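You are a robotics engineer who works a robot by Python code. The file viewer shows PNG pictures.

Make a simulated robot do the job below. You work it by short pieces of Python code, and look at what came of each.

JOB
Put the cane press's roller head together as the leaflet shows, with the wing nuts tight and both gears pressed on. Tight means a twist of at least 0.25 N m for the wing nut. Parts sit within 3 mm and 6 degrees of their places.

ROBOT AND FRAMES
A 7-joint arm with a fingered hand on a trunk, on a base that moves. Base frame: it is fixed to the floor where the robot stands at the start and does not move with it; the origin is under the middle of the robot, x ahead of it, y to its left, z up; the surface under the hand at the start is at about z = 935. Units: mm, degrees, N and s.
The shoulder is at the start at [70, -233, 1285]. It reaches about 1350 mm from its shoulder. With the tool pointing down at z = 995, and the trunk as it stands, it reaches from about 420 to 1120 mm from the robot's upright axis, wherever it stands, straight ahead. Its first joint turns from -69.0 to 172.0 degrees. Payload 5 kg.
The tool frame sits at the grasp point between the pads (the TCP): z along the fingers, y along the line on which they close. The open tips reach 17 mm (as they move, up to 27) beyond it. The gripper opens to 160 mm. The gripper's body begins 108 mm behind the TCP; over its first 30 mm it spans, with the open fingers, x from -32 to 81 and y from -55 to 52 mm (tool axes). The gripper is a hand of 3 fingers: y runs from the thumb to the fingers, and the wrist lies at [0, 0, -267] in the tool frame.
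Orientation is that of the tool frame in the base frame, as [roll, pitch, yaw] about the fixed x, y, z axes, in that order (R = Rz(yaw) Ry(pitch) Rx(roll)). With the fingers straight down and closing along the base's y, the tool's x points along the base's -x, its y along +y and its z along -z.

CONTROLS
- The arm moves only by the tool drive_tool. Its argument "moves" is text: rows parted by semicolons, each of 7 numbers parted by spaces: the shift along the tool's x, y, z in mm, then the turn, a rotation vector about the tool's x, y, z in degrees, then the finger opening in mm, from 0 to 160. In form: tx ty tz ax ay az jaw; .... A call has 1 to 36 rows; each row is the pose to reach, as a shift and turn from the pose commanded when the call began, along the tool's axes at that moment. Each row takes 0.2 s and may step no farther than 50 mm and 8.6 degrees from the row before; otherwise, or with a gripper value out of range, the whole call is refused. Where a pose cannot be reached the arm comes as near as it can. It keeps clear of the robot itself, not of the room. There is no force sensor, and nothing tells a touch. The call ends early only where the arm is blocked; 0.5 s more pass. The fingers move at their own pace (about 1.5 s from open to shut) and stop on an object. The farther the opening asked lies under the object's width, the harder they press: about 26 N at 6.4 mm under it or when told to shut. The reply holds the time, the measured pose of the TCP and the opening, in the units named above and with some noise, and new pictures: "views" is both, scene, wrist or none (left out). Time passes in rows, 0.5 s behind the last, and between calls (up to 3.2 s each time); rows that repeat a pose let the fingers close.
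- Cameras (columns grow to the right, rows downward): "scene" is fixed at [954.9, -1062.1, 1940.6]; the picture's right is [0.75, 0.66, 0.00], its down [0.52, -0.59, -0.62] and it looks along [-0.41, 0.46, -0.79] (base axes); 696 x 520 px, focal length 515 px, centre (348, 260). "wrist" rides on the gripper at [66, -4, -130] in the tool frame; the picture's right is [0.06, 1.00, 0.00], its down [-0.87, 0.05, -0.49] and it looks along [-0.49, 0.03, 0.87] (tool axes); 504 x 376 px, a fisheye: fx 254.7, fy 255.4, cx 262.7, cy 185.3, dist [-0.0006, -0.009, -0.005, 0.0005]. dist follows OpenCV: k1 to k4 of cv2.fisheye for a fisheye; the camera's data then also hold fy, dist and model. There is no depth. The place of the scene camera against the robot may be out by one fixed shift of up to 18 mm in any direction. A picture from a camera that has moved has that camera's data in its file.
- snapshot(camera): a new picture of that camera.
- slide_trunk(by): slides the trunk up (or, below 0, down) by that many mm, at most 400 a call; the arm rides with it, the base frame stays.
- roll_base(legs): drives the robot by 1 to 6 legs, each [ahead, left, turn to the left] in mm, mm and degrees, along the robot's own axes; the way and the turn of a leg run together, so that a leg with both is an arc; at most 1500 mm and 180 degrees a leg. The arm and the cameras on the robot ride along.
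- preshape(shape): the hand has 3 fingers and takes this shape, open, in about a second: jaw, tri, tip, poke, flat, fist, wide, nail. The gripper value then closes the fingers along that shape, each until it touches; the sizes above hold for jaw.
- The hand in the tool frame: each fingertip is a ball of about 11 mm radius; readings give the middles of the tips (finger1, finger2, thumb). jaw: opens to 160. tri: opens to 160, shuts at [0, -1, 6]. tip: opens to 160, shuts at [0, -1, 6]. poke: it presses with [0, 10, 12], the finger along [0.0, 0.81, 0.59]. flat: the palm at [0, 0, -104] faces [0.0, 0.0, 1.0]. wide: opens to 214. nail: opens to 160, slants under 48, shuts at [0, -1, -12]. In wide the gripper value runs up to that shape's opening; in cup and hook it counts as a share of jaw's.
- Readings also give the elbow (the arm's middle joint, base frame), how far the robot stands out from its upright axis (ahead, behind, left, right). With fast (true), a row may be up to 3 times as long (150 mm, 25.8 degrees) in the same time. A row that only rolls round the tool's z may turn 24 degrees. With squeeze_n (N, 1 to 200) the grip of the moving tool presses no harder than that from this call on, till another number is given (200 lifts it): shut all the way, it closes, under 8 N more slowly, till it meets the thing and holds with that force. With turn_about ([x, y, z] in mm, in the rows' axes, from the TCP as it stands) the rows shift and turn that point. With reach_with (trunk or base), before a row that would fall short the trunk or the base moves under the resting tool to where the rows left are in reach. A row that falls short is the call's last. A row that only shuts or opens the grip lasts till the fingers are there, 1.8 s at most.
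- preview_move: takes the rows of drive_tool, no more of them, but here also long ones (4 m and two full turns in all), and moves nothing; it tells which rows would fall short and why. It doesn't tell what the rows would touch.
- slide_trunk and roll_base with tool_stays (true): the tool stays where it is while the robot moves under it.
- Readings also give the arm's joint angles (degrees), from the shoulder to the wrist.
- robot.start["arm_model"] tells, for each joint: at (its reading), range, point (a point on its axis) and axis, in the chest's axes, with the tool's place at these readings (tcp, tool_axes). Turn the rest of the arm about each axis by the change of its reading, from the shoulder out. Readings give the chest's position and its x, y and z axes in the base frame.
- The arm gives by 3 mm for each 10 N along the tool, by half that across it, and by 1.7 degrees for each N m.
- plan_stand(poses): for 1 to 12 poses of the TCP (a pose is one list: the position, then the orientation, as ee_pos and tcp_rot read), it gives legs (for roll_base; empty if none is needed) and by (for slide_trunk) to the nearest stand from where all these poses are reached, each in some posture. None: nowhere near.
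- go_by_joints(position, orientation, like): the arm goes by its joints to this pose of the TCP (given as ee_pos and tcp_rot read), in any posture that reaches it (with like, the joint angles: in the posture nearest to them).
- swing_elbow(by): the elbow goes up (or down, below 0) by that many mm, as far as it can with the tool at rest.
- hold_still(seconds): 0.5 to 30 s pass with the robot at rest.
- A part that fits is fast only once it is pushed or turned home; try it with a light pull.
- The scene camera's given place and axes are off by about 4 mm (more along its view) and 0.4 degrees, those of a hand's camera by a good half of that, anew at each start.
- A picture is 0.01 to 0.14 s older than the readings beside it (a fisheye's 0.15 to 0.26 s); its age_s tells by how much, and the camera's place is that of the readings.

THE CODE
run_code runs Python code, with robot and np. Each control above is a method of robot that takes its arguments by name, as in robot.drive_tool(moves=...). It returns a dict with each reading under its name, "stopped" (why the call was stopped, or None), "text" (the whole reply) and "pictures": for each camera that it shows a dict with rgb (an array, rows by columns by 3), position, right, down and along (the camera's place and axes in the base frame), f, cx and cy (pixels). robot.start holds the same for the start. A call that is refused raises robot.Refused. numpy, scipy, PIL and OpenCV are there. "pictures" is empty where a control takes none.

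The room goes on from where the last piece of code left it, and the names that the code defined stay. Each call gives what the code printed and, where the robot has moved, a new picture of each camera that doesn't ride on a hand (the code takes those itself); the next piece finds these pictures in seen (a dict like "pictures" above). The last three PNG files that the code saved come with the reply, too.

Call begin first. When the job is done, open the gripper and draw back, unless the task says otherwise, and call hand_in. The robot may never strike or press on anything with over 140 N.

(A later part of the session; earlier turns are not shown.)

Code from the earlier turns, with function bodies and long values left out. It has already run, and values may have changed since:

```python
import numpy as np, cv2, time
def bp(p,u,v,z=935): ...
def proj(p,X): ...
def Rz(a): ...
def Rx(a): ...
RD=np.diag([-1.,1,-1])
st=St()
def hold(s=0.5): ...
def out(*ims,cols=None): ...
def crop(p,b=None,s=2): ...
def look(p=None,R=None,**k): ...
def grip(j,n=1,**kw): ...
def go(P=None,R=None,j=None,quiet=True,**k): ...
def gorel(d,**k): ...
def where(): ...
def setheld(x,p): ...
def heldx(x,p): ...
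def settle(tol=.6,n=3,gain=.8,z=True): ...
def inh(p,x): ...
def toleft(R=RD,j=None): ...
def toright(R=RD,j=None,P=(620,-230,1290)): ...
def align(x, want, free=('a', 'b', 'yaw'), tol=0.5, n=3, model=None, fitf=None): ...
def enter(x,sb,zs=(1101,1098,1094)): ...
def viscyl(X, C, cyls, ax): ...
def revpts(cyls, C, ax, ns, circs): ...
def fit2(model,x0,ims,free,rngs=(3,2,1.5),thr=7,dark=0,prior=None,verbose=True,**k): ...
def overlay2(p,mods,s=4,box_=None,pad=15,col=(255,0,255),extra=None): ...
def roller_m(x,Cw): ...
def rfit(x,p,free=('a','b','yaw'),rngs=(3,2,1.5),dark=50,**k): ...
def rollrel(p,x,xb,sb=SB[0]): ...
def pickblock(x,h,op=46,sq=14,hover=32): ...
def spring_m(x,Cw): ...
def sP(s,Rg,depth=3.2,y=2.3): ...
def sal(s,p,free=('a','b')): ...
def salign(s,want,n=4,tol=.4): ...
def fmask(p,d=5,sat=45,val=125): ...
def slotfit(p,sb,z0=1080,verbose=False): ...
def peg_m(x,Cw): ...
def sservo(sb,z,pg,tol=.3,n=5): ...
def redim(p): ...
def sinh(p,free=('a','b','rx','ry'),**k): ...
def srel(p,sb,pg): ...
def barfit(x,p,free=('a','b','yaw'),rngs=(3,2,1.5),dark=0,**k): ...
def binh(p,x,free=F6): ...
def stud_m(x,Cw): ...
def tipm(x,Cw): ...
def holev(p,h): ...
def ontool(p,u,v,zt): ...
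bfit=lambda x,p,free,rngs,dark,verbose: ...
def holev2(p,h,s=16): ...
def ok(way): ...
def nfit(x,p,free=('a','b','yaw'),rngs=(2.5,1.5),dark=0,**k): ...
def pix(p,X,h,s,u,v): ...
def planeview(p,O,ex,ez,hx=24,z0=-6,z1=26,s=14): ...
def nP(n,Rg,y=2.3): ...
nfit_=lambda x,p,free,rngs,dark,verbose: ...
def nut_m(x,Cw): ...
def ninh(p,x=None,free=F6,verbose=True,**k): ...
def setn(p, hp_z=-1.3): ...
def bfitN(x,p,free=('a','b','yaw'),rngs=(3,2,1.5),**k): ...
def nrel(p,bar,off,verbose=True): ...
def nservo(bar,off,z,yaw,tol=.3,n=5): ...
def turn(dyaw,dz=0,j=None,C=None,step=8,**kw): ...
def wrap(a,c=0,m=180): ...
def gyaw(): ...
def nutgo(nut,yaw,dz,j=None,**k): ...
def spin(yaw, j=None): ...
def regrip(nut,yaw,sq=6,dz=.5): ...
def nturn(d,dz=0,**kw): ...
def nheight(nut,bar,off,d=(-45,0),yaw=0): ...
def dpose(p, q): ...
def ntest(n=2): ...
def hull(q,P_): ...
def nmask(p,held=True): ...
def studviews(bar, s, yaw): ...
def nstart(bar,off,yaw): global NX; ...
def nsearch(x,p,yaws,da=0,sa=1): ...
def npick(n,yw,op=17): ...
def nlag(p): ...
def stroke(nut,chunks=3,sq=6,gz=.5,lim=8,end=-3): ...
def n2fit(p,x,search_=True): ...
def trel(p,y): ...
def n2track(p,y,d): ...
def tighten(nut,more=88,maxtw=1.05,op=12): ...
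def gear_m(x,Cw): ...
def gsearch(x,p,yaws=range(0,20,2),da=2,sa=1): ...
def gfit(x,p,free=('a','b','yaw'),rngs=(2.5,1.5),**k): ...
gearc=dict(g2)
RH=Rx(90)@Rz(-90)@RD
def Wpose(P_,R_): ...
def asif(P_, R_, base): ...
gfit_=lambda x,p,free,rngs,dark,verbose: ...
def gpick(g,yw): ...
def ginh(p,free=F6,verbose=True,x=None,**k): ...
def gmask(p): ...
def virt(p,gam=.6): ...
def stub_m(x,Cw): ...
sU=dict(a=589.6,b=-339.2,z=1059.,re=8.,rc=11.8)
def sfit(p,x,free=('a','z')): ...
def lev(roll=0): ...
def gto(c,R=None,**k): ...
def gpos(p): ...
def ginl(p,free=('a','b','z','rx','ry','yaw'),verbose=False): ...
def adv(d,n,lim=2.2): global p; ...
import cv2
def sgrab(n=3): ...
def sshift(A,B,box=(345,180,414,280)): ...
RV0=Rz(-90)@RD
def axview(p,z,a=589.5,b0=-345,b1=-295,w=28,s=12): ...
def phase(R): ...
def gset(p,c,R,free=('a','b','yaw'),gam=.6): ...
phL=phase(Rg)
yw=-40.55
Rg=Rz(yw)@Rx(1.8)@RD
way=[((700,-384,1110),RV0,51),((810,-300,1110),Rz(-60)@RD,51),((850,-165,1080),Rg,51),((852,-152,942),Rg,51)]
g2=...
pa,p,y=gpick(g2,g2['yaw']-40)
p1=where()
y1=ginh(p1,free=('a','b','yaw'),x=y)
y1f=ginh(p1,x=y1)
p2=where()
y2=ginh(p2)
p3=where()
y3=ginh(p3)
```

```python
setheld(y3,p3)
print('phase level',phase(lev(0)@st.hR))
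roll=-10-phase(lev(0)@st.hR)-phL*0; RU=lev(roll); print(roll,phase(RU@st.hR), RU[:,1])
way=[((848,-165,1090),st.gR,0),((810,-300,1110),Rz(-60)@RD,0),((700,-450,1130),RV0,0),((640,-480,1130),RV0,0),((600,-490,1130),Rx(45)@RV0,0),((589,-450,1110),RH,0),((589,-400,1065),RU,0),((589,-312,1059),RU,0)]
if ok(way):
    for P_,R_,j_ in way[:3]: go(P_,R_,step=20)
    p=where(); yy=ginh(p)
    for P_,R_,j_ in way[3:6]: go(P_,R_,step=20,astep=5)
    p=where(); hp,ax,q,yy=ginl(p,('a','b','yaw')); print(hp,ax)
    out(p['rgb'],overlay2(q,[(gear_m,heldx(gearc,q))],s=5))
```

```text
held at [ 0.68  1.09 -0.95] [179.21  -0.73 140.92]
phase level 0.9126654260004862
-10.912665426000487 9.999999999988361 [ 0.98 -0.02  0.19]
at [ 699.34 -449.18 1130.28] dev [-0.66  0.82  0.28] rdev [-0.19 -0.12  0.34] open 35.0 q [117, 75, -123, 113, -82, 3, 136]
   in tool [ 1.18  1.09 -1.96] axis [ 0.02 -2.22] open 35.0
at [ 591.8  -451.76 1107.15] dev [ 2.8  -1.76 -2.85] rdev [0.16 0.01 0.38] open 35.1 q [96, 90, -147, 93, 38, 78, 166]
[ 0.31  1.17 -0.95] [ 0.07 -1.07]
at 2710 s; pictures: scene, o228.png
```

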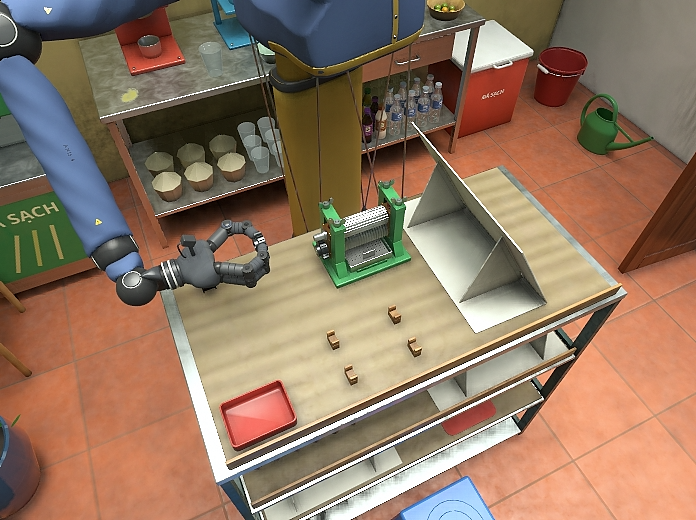

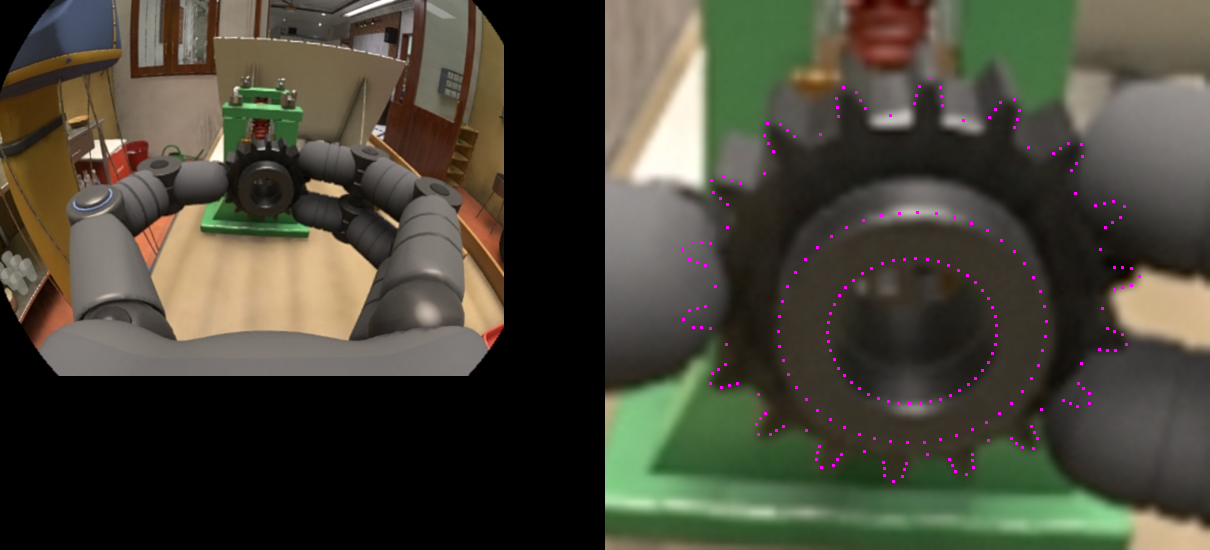

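```python
st.hp=np.array([.4,1.15,-.95])
gto((589.5,-400,1060),RU,step=15,astep=4); gto((589.5,-356,1030),step=10); p=settle(.6)
res=[]
for i in range(3):
    p=look(); y=sfit(p,dict(sU,b=-340.5,z=1060)); res.append([y['a'],y['z']])
print(np.round(res,2),st.r['joint angles']); pB=p
out(overlay2(p,[(stub_m,y)],s=9),crop(p,(170,0,340,230),4))
```

```text
settled 1 at [ 588.81 -355.5  1029.59] dev [ 0.34 -0.47  0.2 ] rdev [ 0.03 -0.26  0.26] off [-3.75 -1.46 -0.13] open 35.1
[[ 589.14 1059.78]
 [ 589.3  1059.77]
 [ 589.39 1059.68]] [67.8, 82.1, -127.0, 96.2, 38.2, 67.1, 146.6]
at 2718 s; pictures: scene, o229.png
```

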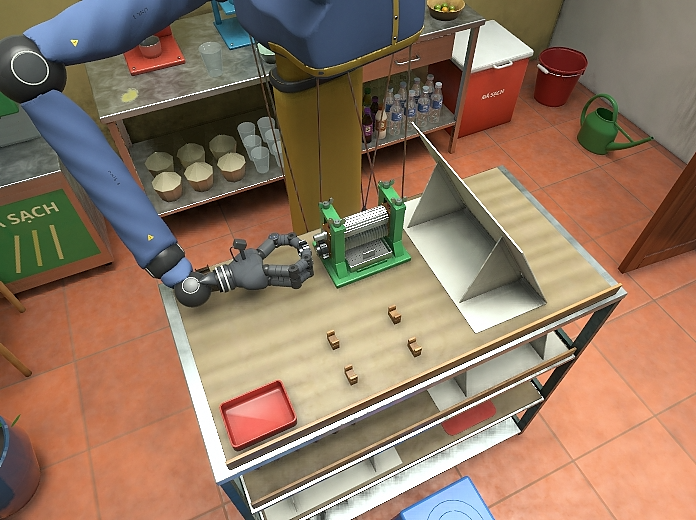

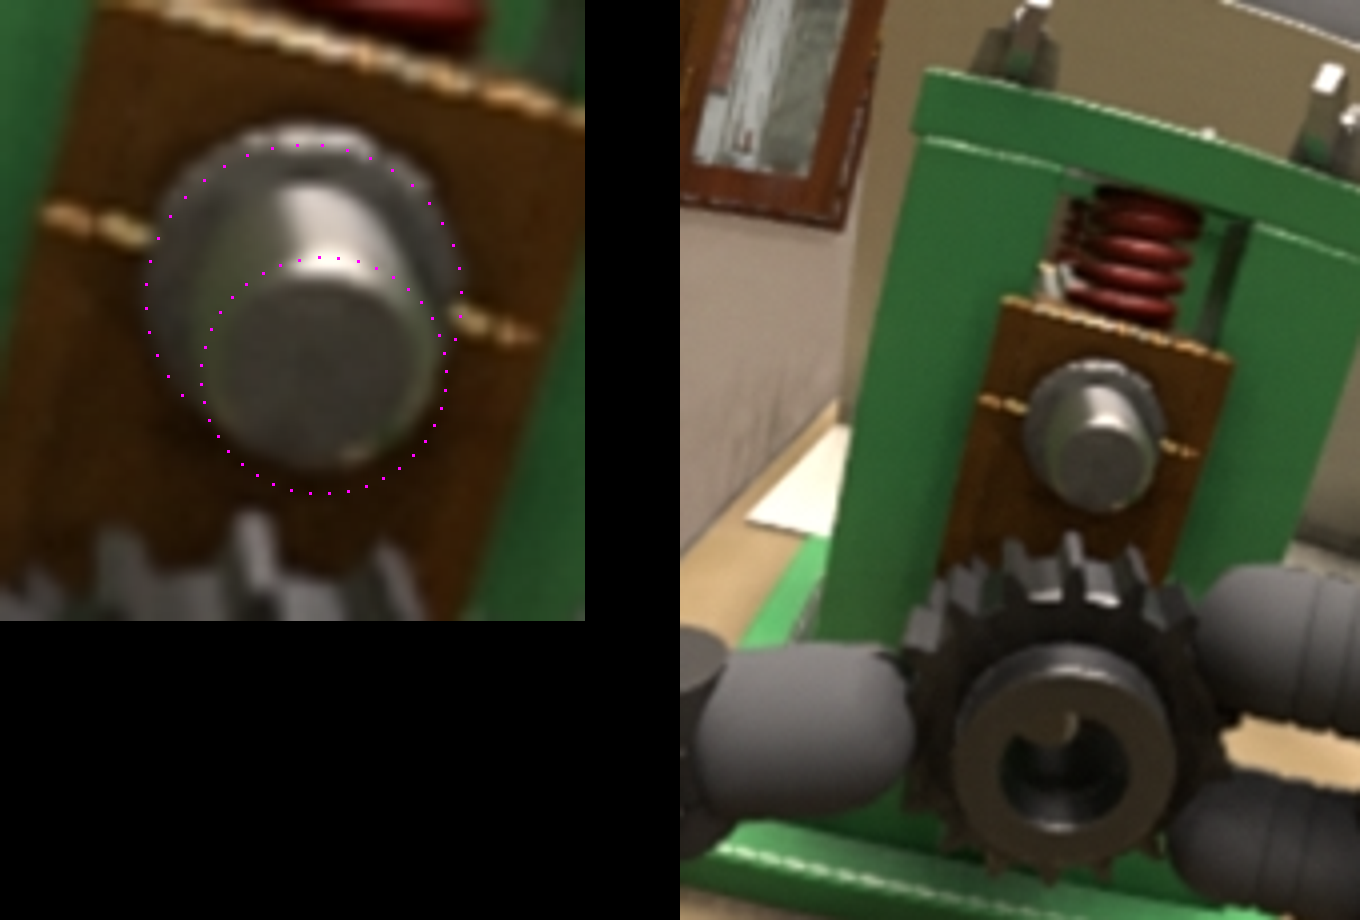

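```python
gto((589.3,-352,1059.8),step=8); gto((589.3,-347,1059.8),step=4); p=settle(tol=.4,n=4); print('gear',gpos(p)); hp,ax,q,yy=ginl(p,('a','b','yaw')); print(hp,ax)
S0=sgrab(); i0=crop(p,(170,40,360,260),3)
ims=adv((0,3,0),5)
out(i0,*ims,cols=3)
```

```text
settled 3 at [ 587.63 -345.93 1061.02] dev [-0.63  0.09  1.83] rdev [-0.08 -0.02 -0.02] off [-3.87 -1.95 -1.2 ] open 35.1
gear [ 588.67 -346.9  1061.63]
[ 0.2   1.26 -0.95] [ 0.07 -1.07]
tcp [ 588.69 -343.08 1060.55] dev [ 0.43 -0.05  1.36] rdev [-0.09  0.02  0.05] inhand [ 0.14  1.07 -0.95] gear b -344.0 open 35.1
tcp [ 588.93 -341.03 1060.69] dev [ 0.67 -1.    1.5 ] rdev [-0.07 -0.04 -0.07] inhand [ 0.1   1.21 -0.95] gear b -342.0 open 35.1
tcp [ 588.83 -337.5  1060.29] dev [ 0.56 -0.47  1.1 ] rdev [-0.11 -0.01 -0.01] inhand [ 0.11  1.24 -0.95] gear b -338.5 open 35.1
tcp [ 588.4  -335.15 1059.99] dev [ 0.13 -1.12  0.8 ] rdev [-0.1   0.03  0.02] inhand [ 0.18  1.26 -0.95] gear b -336.1 open 35.1
tcp [ 588.38 -330.85 1060.46] dev [0.11 0.18 1.27] rdev [-0.09 -0.   -0.07] inhand [ 0.08  1.26 -0.95] gear b -331.8 open 35.1
at 2729 s; pictures: scene, o230.png
```

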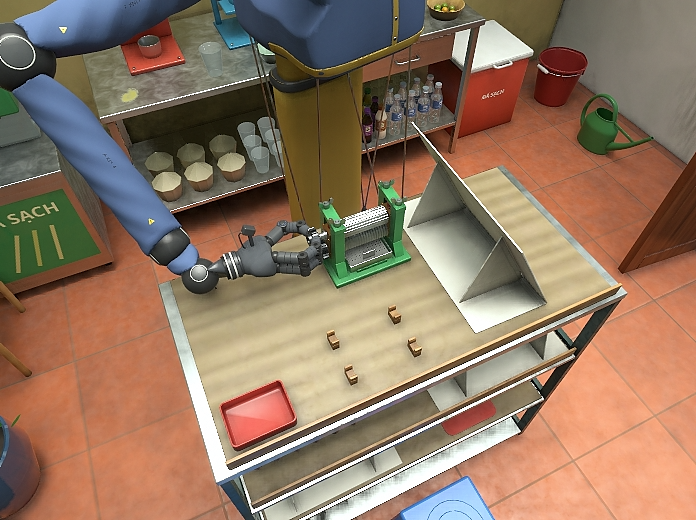

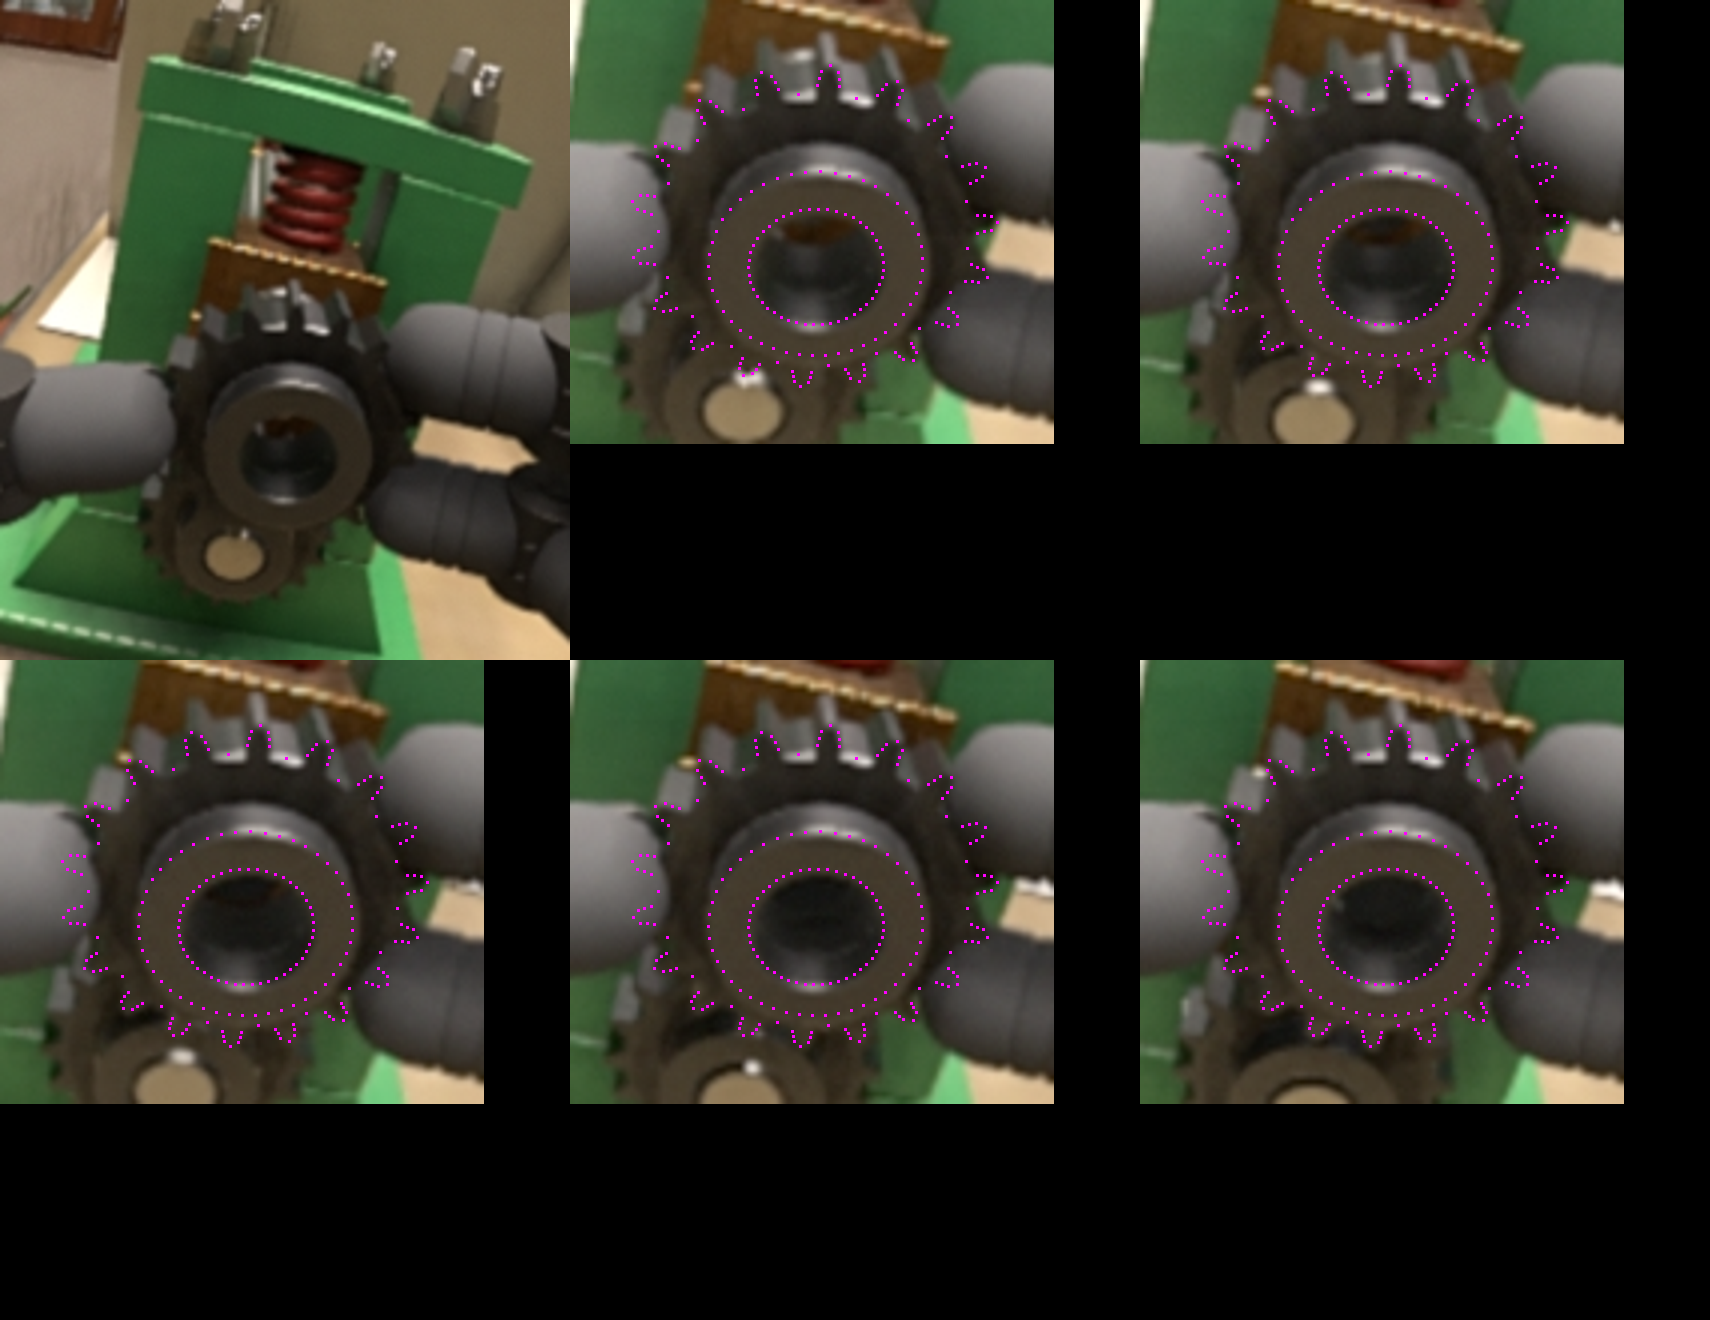

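```python
gorel((0,0,-.5))
ims=adv((0,3,0),5,lim=2.8)
out(*ims,crop(p,(170,60,360,290),2),cols=3)
```

```text
tcp [ 588.38 -327.82 1060.36] dev [0.11 0.21 1.67] rdev [-0.08  0.04 -0.06] inhand [-0.07  1.2  -0.95] gear b -328.8 open 35.1
tcp [ 589.17 -326.45 1059.98] dev [ 0.9  -1.42  1.29] rdev [-0.07 -0.   -0.06] inhand [-0.29  1.49 -0.95] gear b -327.4 open 35.1
tcp [ 589.19 -323.53 1060.95] dev [ 0.92 -1.5   2.26] rdev [-0.09  0.   -0.11] inhand [-0.1   1.5  -0.95] gear b -324.5 open 35.1
tcp [ 589.04 -320.29 1059.27] dev [ 0.77 -1.26  0.58] rdev [-0.12  0.04 -0.05] inhand [-0.09  1.54 -0.95] gear b -321.3 open 35.1
tcp [ 588.4  -316.46 1059.64] dev [ 0.14 -0.43  0.95] rdev [-0.1   0.06 -0.06] inhand [-0.1   1.44 -0.95] gear b -317.4 open 34.9
at 2736 s; pictures: scene, o231.png
```

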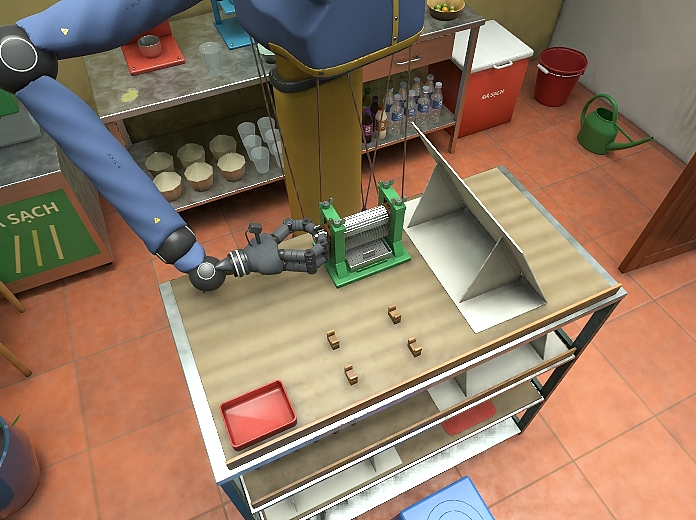

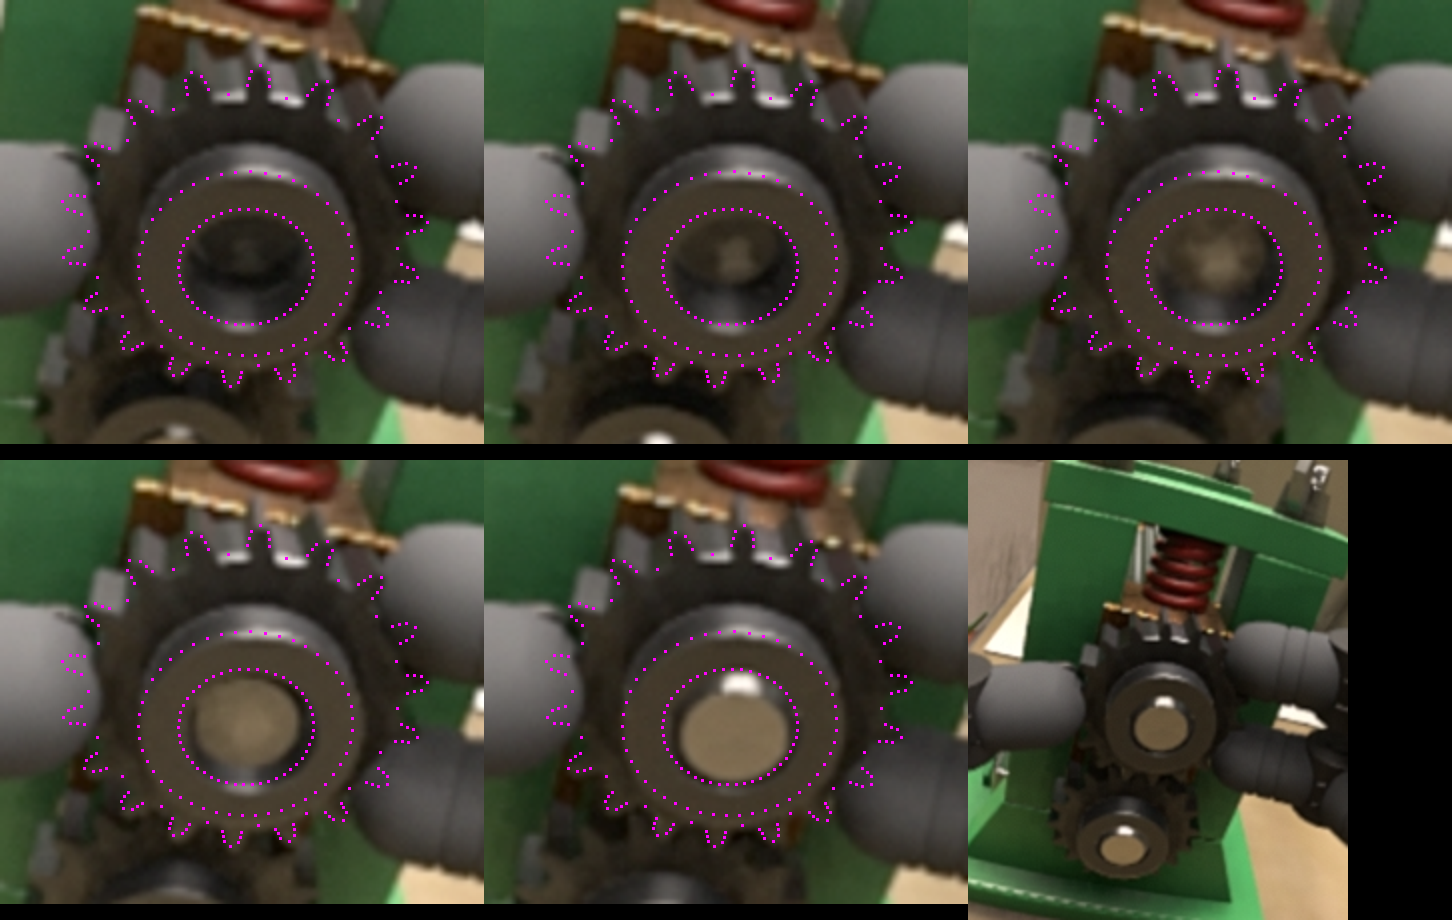

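```python
grip(0,squeeze_n=30); p=where(); ims=[crop(p,(210,130,320,240),4)]; n=0
for i in range(5):
    gorel((0,2.5,0),step=2); n+=1; p=where(); sh=sshift(S0,sgrab(2)); print('  frame',sh); dv=p['T'][0][1]-st.gp[1]
    if np.abs(sh).max()>.5 or dv<-6: break
ims.append(crop(p,(210,130,320,240),4))
gorel((0,dv,0),step=2); p=where(); ims.append(crop(p,(210,130,320,240),4))
for i in range(4):
    gorel((0,-2,0),step=2); p=where(); dv=p['T'][0][1]-st.gp[1]
    if dv>3: break
ims.append(crop(p,(210,130,320,240),4))
gorel((0,dv,0),step=2); p=where(); ims.append(crop(p,(210,130,320,240),4))
out(*ims,cols=3)
```

```text
open 34.6 tips [[15.9, 28.5, -12.5], [-15.5, 28.6, -11.6], [-0.5, -29.1, -13.1]]
at [ 588.4  -316.46 1059.64] dev [ 0.14 -0.43  0.95] rdev [-0.1   0.06 -0.06] open 34.3 q [68, 85, -122, 103, 26, 63, 140]
at [ 588.31 -315.41 1059.92] dev [ 0.04 -1.89  1.23] rdev [ 0.01 -0.   -0.3 ] open 34.5 q [68, 85, -122, 103, 26, 63, 140]
  frame [0.04 0.01]
at [ 588.81 -313.77 1059.64] dev [ 0.54 -2.75  0.94] rdev [-0.01  0.06 -0.3 ] open 34.4 q [68, 85, -122, 104, 26, 62, 140]
  frame [-0.08  0.25]
at [ 588.53 -313.54 1059.68] dev [ 0.26 -5.01  0.99] rdev [-0.02  0.06 -0.34] open 34.8 q [68, 85, -122, 104, 26, 62, 140]
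  frame [-0.06  0.2 ]
at [ 588.89 -312.74 1059.73] dev [ 0.62 -6.71  1.04] rdev [-0.07  0.01 -0.38] open 35.4 q [68, 85, -122, 104, 26, 62, 140]
  frame [-0.11  0.22]
at [ 588.41 -313.4  1059.76] dev [ 0.14 -0.65  1.07] rdev [ 0.01  0.03 -0.22] open 34.5 q [68, 85, -121, 103, 26, 62, 140]
at [ 588.07 -313.68 1059.78] dev [-0.19  1.06  1.09] rdev [ 0.01 -0.04 -0.16] open 33.9 q [68, 85, -121, 103, 26, 63, 140]
at [ 588.45 -314.36 1059.27] dev [0.18 2.39 0.58] rdev [-0.03  0.02 -0.17] open 33.6 q [68, 85, -121, 103, 26, 63, 140]
at [ 589.18 -317.45 1059.74] dev [0.92 1.3  1.05] rdev [ 0.03 -0.03 -0.16] open 33.6 q [68, 85, -121, 103, 26, 63, 140]
at [ 588.74 -320.91 1059.07] dev [ 0.47 -0.16  0.38] rdev [-0.14 -0.05 -0.09] open 34.0 q [68, 85, -121, 103, 26, 64, 140]
at [ 588.76 -320.95 1059.01] dev [ 0.5  -0.05  0.32] rdev [-0.14 -0.04 -0.09] open 33.9 q [68, 85, -121, 103, 26, 64, 140]
at 2748 s; pictures: scene, o232.png
```

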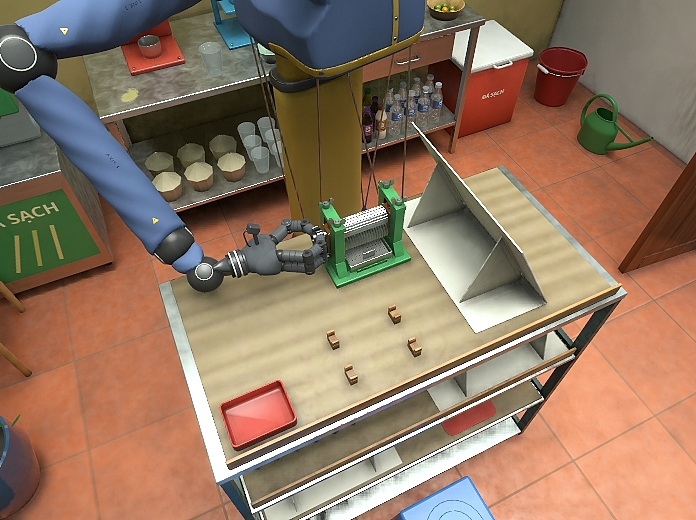

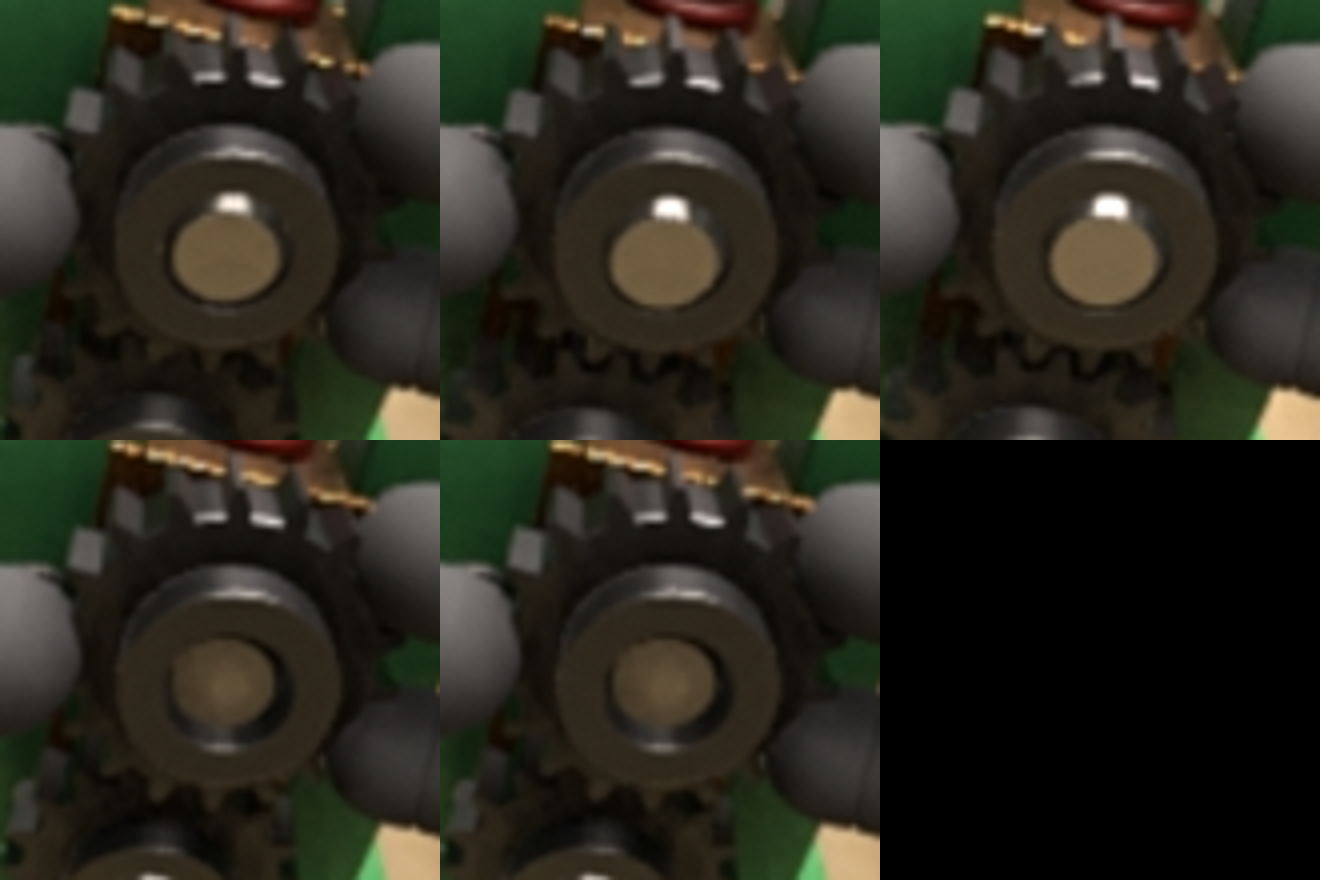

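```python
def rd(n=4):
    v=[];
    for i in range(n):
        p=look(); v.append(p['T'][0])
    return p,np.mean(v,0)
ims=[];log=[]
for i in range(14):
    gorel((0,1.5 if i<7 else 2,0),step=2); p,t=rd(2); dv=t-st.gp; sh=sshift(S0,sgrab(1)) if dv[1]<-3 else np.zeros(2)
    print('cmd %.1f tcp %.2f dev'%(st.gp[1],t[1]),dv,'open',st.open,'frame',sh); ims.append(crop(p,(225,150,305,235),3))
    if np.abs(sh).max()>.7 or dv[1]<-10.5 or t[1]>-309.5: break
hold(); gorel((0,dv[1]+1,0),step=2); p=where(); ims.append(crop(p,(225,150,305,235),3))
out(*ims,cols=7)
```

```text
cmd -319.4 tcp -320.60 dev [ 0.07 -1.19  0.22] open 33.9 frame [0. 0.]
cmd -317.9 tcp -318.97 dev [-0.39 -1.06  1.54] open 33.9 frame [0. 0.]
cmd -316.4 tcp -317.66 dev [-0.35 -1.25  0.77] open 34.2 frame [0. 0.]
cmd -314.9 tcp -316.36 dev [-0.12 -1.45  1.05] open 34.1 frame [0. 0.]
cmd -313.4 tcp -315.19 dev [ 0.62 -1.78  1.09] open 34.2 frame [0. 0.]
cmd -311.9 tcp -313.71 dev [ 0.22 -1.8   0.03] open 34.2 frame [0. 0.]
cmd -310.4 tcp -312.80 dev [ 0.1  -2.39  1.2 ] open 34.4 frame [0. 0.]
cmd -308.4 tcp -312.54 dev [ 0.2  -4.14  1.17] open 34.4 frame [-0.13  0.25]
cmd -306.4 tcp -312.69 dev [ 1.03 -6.28  1.17] open 35.1 frame [-0.15  0.31]
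cmd -304.4 tcp -312.08 dev [ 0.94 -7.67  1.11] open 35.5 frame [-0.15  0.25]
cmd -302.4 tcp -311.70 dev [ 0.29 -9.29  0.85] open 35.9 frame [-0.18  0.36]
cmd -300.4 tcp -309.33 dev [ 0.52 -8.93  0.6 ] open 36.7 frame [-0.11  0.36]
at [ 588.2  -310.36 1059.97] dev [-0.07 -2.03  1.28] rdev [-0.11  0.07 -0.03] open 35.3 q [67, 85, -120, 104, 25, 62, 140]
at 2768 s; pictures: scene, o233.png
```

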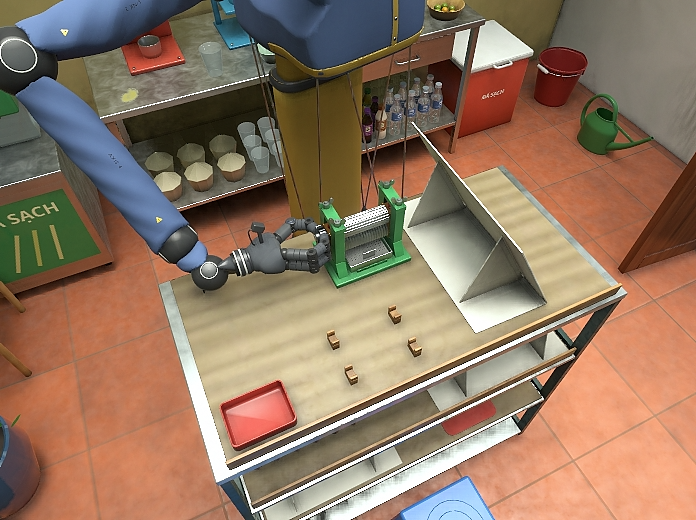

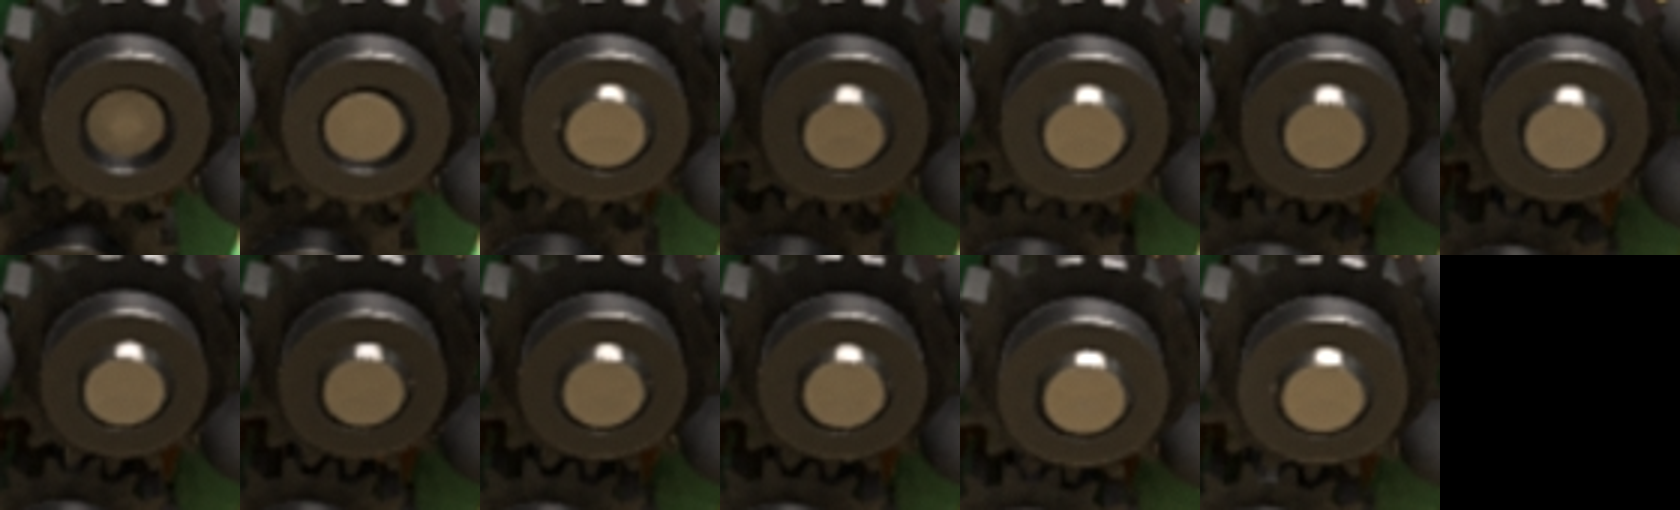

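```python
def rel(p,ref):
    def g(p): return cv2.GaussianBlur(cv2.resize((p['rgb'][150:235,225:305].astype(np.float32)/255).mean(2)**.6,None,fx=3,fy=3,interpolation=cv2.INTER_CUBIC),(0,0),1.5)
    A,B=g(ref),g(p); Y,X=np.mgrid[:A.shape[0],:A.shape[1]]; res=[]
    for m in (np.hypot(X-122,Y-140)<47, (np.hypot(X-125,Y-122)>66)&(np.hypot(X-125,Y-122)<95)):
        w=np.eye(2,3,dtype=np.float32)
        try: cc,w=cv2.findTransformECC(A,B,w,cv2.MOTION_TRANSLATION,(3,100,1e-6),m.astype(np.uint8),1)
        except Exception: w[:,2]=np.nan
        res.append(w[1,2])
    return round(float((res[0]-res[1])/3.2),2),round(float(res[1]/3.2),2)
ref=p; ims=[crop(p,(225,150,305,235),3)]
for i in range(13):
    gorel((0,-1,0),step=2); p,t=rd(3); dv=t-st.gp; r_=rel(p,ref)
    print('cmd %.1f tcp %.2f dev'%(st.gp[1],t[1]),dv,'open',st.open,'stub out, gear back',r_); ims.append(crop(p,(225,150,305,235),3))
    if r_[0]<-1.2 or dv[1]>3.5: break
out(*ims,cols=7)
```

```text
cmd -309.3 tcp -310.57 dev [-0.21 -1.23  1.78] open 35.0 stub out, gear back (0.65, -0.3)
cmd -310.3 tcp -310.69 dev [-0.22 -0.35  1.8 ] open 35.1 stub out, gear back (0.69, -0.4)
cmd -311.3 tcp -311.56 dev [ 0.23 -0.22  1.39] open 34.4 stub out, gear back (0.68, -0.51)
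cmd -312.3 tcp -312.25 dev [-0.15  0.08  1.59] open 34.3 stub out, gear back (-0.09, -0.56)
cmd -313.3 tcp -313.08 dev [0.26 0.25 1.18] open 34.3 stub out, gear back (2.7, -0.61)
cmd -314.3 tcp -315.32 dev [ 0.32 -0.99  1.37] open 34.3 stub out, gear back (2.24, -0.6)
cmd -315.3 tcp -315.51 dev [-0.12 -0.18  1.37] open 34.2 stub out, gear back (2.12, -0.46)
cmd -316.3 tcp -316.08 dev [-0.3   0.26  0.84] open 34.2 stub out, gear back (2.34, -0.51)
cmd -317.3 tcp -316.08 dev [-0.32  1.25  0.85] open 34.2 stub out, gear back (2.44, -0.53)
cmd -318.3 tcp -318.24 dev [0.77 0.1  1.68] open 34.1 stub out, gear back (8.36, -0.56)
cmd -319.3 tcp -319.82 dev [ 0.4  -0.48  0.98] open 34.1 stub out, gear back (nan, -0.54)
cmd -320.3 tcp -321.35 dev [ 0.15 -1.01  0.97] open 34.1 stub out, gear back (nan, -0.55)
cmd -321.3 tcp -321.35 dev [ 0.15 -0.01  0.97] open 34.1 stub out, gear back (nan, -0.54)
at 2793 s; pictures: scene, o234.png
```

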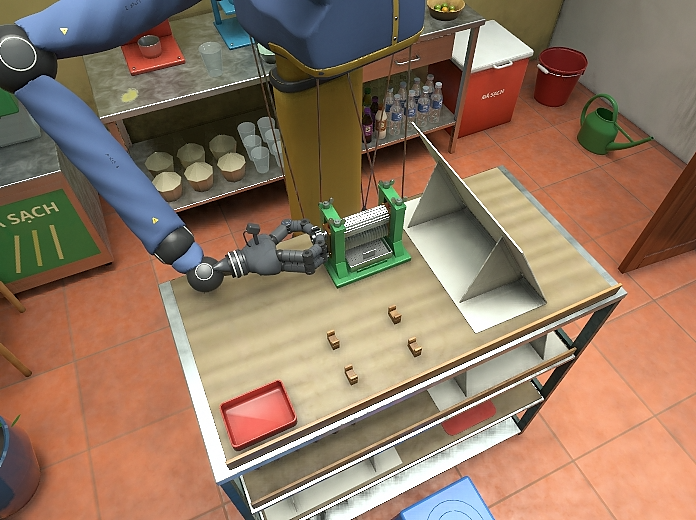

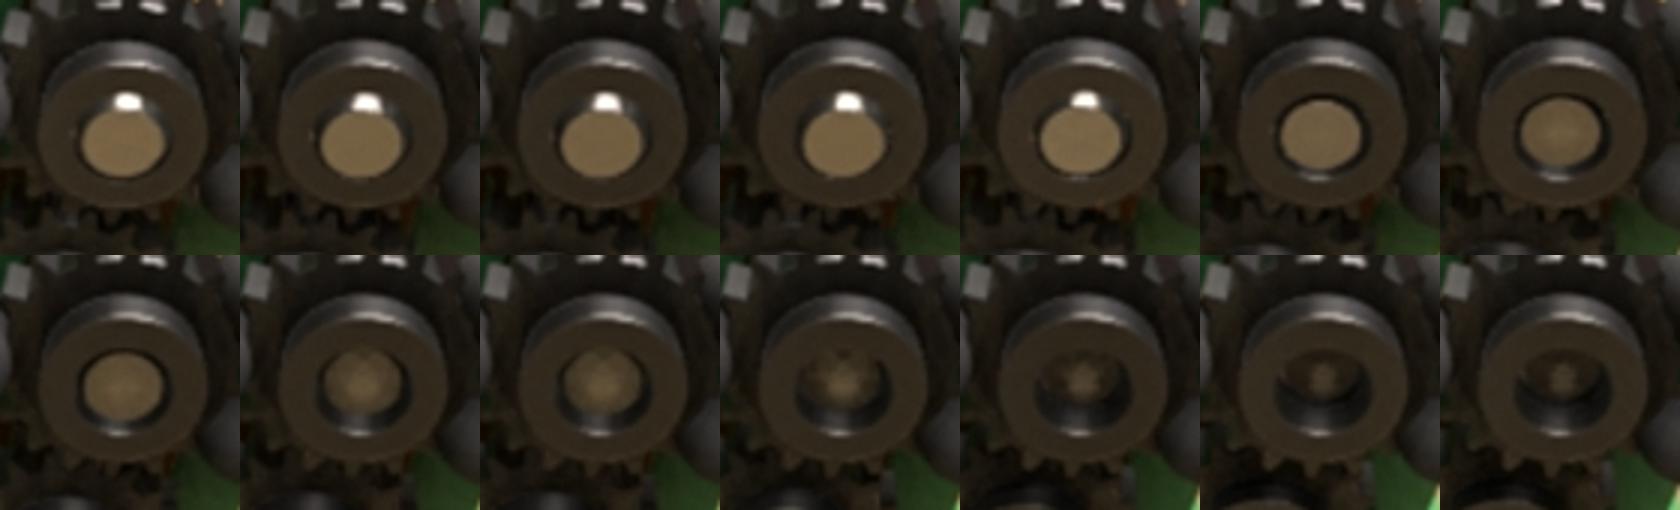

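```python
def face(p):
    im=p['rgb'][165:222,240:292].astype(float); g=im.mean(2); hi=(g>190).sum()
    m=(im[...,0]-im[...,2]>30)&(im[...,0]>.75*np.percentile(im[...,0][im[...,0]-im[...,2]>30],97)); Y,X=np.nonzero(m)
    return int(hi),round(Y.mean()+165,1)
def stepb(d,ims=None,n=2):
    global p
    gorel((0,d,0),step=2); p,t=rd(n); dv=t-st.gp
    print('cmd %.1f tcp %.2f dev'%(st.gp[1],t[1]),dv,'open',st.open,'glint,face row',face(p))
    if ims is not None: ims.append(crop(p,(225,150,305,235),3))
    return dv[1],t[1]
gorel((0,0,.9))
ims=[]
for i in range(12):
    dv,tb=stepb(1.5,ims)
    if dv<-4.5: break
print('back')
for i in range(7):
    dv,tb=stepb(-1.2,ims)
    if face(p)[0]==0 or dv>1.5: break
out(*ims,cols=7)
```

```text
Traceback (most recent call last):
  File "code266", line 14, in <module>
    dv,tb=stepb(1.5,ims)
          ~~~~~^^^^^^^^^
  File "code266", line 8, in stepb
    print('cmd %.1f tcp %.2f dev'%(st.gp[1],t[1]),dv,'open',st.open,'glint,face row',face(p))
                                                                                     ~~~~^^^
  File "code266", line 3, in face
    m=(im[...,0]-im[...,2]>30)&(im[...,0]>.75*np.percentile(im[...,0][im[...,0]-im[...,2]>30],97)); Y,X=np.nonzero(m)
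                                              ~~~~~~~~~~~~~^^^^^^^^^^^^^^^^^^^^^^^^^^^^^^^^^^^^^^
IndexError: index -1 is out of bounds for axis 0 with size 0
at 2795 s; pictures: scene
```

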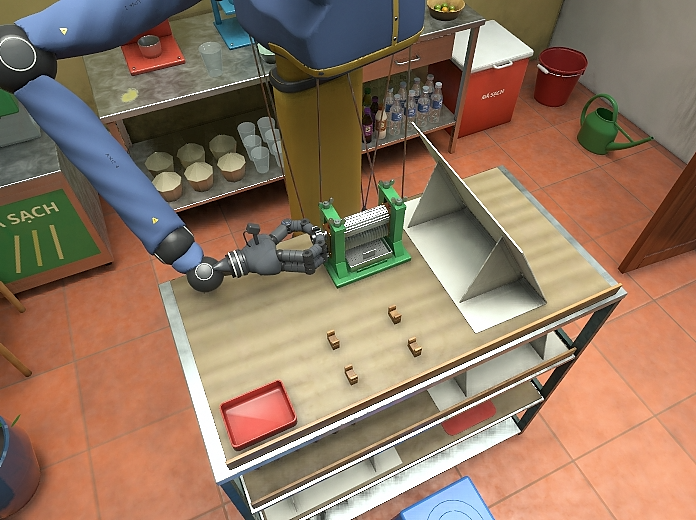

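```python
def face(p):
    im=p['rgb'][172:222,240:292].astype(float); g=im.mean(2); hi=(g>190).sum(); d=im[...,0]-im[...,2]
    if (d>30).sum()<5: return int(hi),None
    m=(d>30)&(im[...,0]>.75*np.percentile(im[...,0][d>30],97)); Y,X=np.nonzero(m)
    return int(hi),float(round(Y.mean()+172,1))
gorel((0,0,-.9))
ims=[]
for i in range(12):
    dv,tb=stepb(1.5,ims)
    if dv<-4.5: break
print('back')
for i in range(8):
    dv,tb=stepb(-1.2,ims)
    if face(p)[0]==0 or dv>1.5: break
out(*ims,cols=7)
```

```text
cmd -318.3 tcp -318.38 dev [-0.35 -0.05  0.39] open 34.2 glint,face row (0, 191.6)
cmd -316.8 tcp -317.95 dev [-0.44 -1.11  0.35] open 33.9 glint,face row (0, 192.0)
cmd -315.3 tcp -316.63 dev [-0.35 -1.29  0.36] open 33.9 glint,face row (0, 192.3)
cmd -313.8 tcp -314.37 dev [ 1.07 -0.53  0.84] open 33.9 glint,face row (0, 191.5)
cmd -312.3 tcp -313.20 dev [ 0.8  -0.87  1.2 ] open 33.9 glint,face row (0, 192.9)
cmd -310.8 tcp -313.04 dev [ 0.23 -2.21  0.31] open 33.9 glint,face row (9, 193.9)
cmd -309.3 tcp -312.76 dev [-0.33 -3.43  1.78] open 34.1 glint,face row (25, 195.6)
cmd -307.8 tcp -312.58 dev [-0.41 -4.75  1.8 ] open 34.1 glint,face row (27, 195.9)
back
cmd -309.0 tcp -312.60 dev [-0.57 -3.56  1.8 ] open 34.0 glint,face row (26, 195.9)
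cmd -310.2 tcp -312.72 dev [-0.41 -2.49  1.7 ] open 34.2 glint,face row (23, 195.5)
cmd -311.4 tcp -312.86 dev [-0.45 -1.43  1.7 ] open 34.1 glint,face row (24, 195.4)
cmd -312.6 tcp -312.36 dev [-0.62  0.27  1.14] open 34.1 glint,face row (27, 195.3)
cmd -313.8 tcp -311.91 dev [-0.03  1.93  1.17] open 34.1 glint,face row (26, 195.3)
at 2815 s; pictures: scene, o235.png
```

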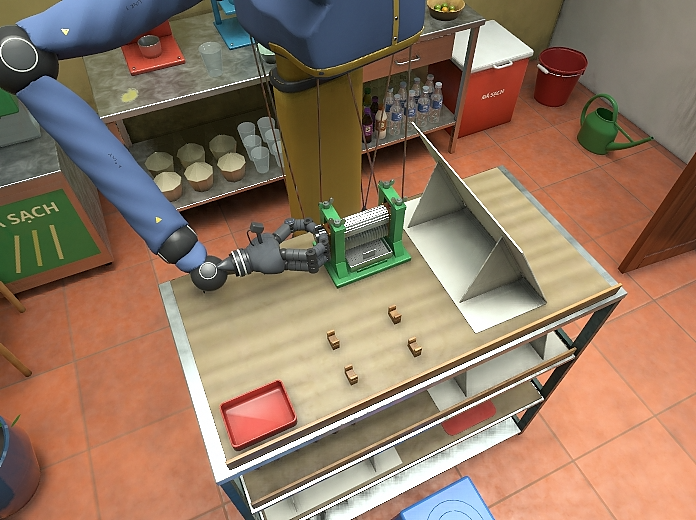

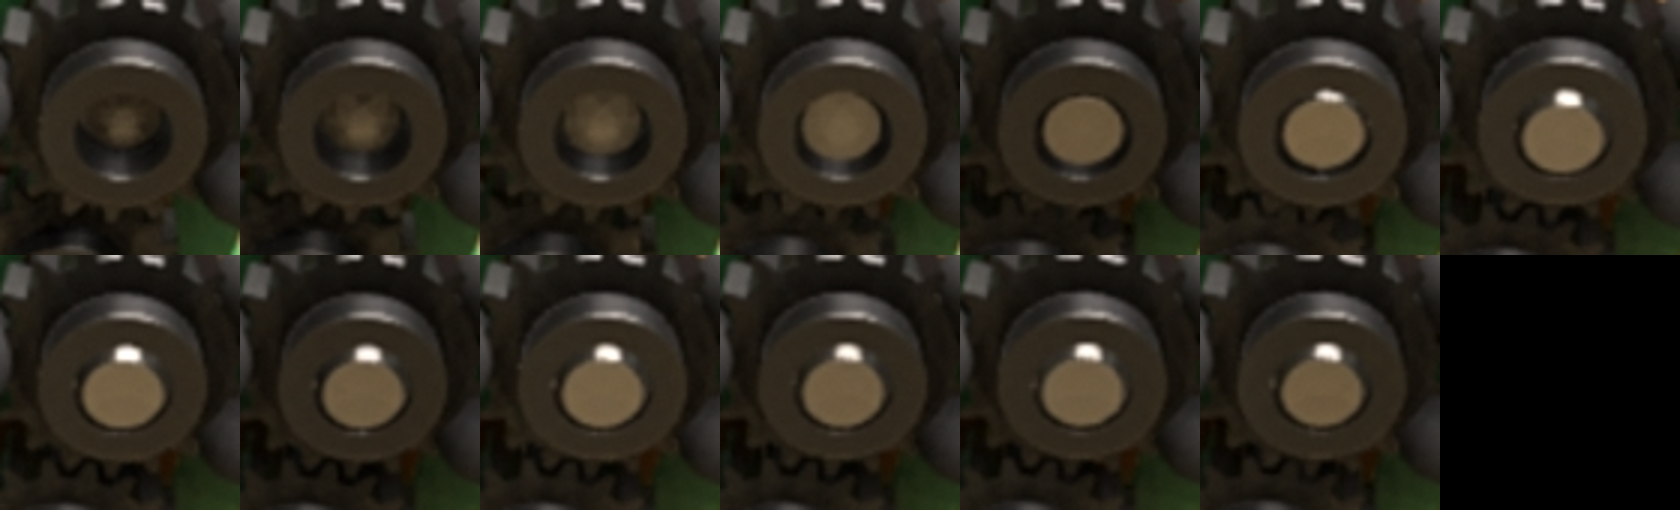

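```python
def lowst(p):
    im=p['rgb'][240:300,215:285].astype(float); d=im[...,0]-im[...,2]; 
    m=((d>30)&(im[...,0]>.8*np.percentile(im[...,0][d>30],90))).astype(np.uint8); n,L,S_,C=cv2.connectedComponentsWithStats(m); k=1+np.argmax(S_[1:,4])
    u,v=C[k]+[215,240]; return round(u,2),round(v,2),int(S_[k,4])
def track(p,ref,box):
    x0,y0,x1,y1=box
    def g(p): return cv2.GaussianBlur((p['rgb'][y0:y1,x0:x1].astype(np.float32)/255).mean(2)**.6,(0,0),.8)
    w=np.eye(2,3,dtype=np.float32); cc,w=cv2.findTransformECC(g(ref),g(p),w,cv2.MOTION_TRANSLATION,(3,100,1e-6),None,1); return w[:,2].round(2)
ref=p; print(lowst(p)); X0=np.array([589.5,-339,1013.3]); print(proj(p,np.array([X0,X0+[0,1,0],X0+[0,0,1]])))
ims=[crop(p,(200,140,320,300),3)]
for i in range(2):
    dv,tb=stepb(-.7); print('    lower stub',lowst(p),track(p,ref,(225,245,275,290))); ims.append(crop(p,(200,140,320,300),3))
    if face(p)[0]<15: break
out(*ims)
```

```text
(np.float64(245.93), np.float64(258.18), 243)
[[244.91 263.6 ]
 [244.97 262.38]
 [245.25 262.51]]
cmd -314.5 tcp -313.42 dev [-0.75  1.11  1.48] open 34.1 glint,face row (27, 195.3)
    lower stub (np.float64(245.58), np.float64(256.92), 237) [-0.28 -1.43]
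cmd -315.2 tcp -314.59 dev [0.04 0.64 0.63] open 34.0 glint,face row (27, 195.2)
    lower stub (np.float64(246.08), np.float64(256.24), 242) [ 0.21 -1.97]
at 2818 s; pictures: scene, o236.png
```

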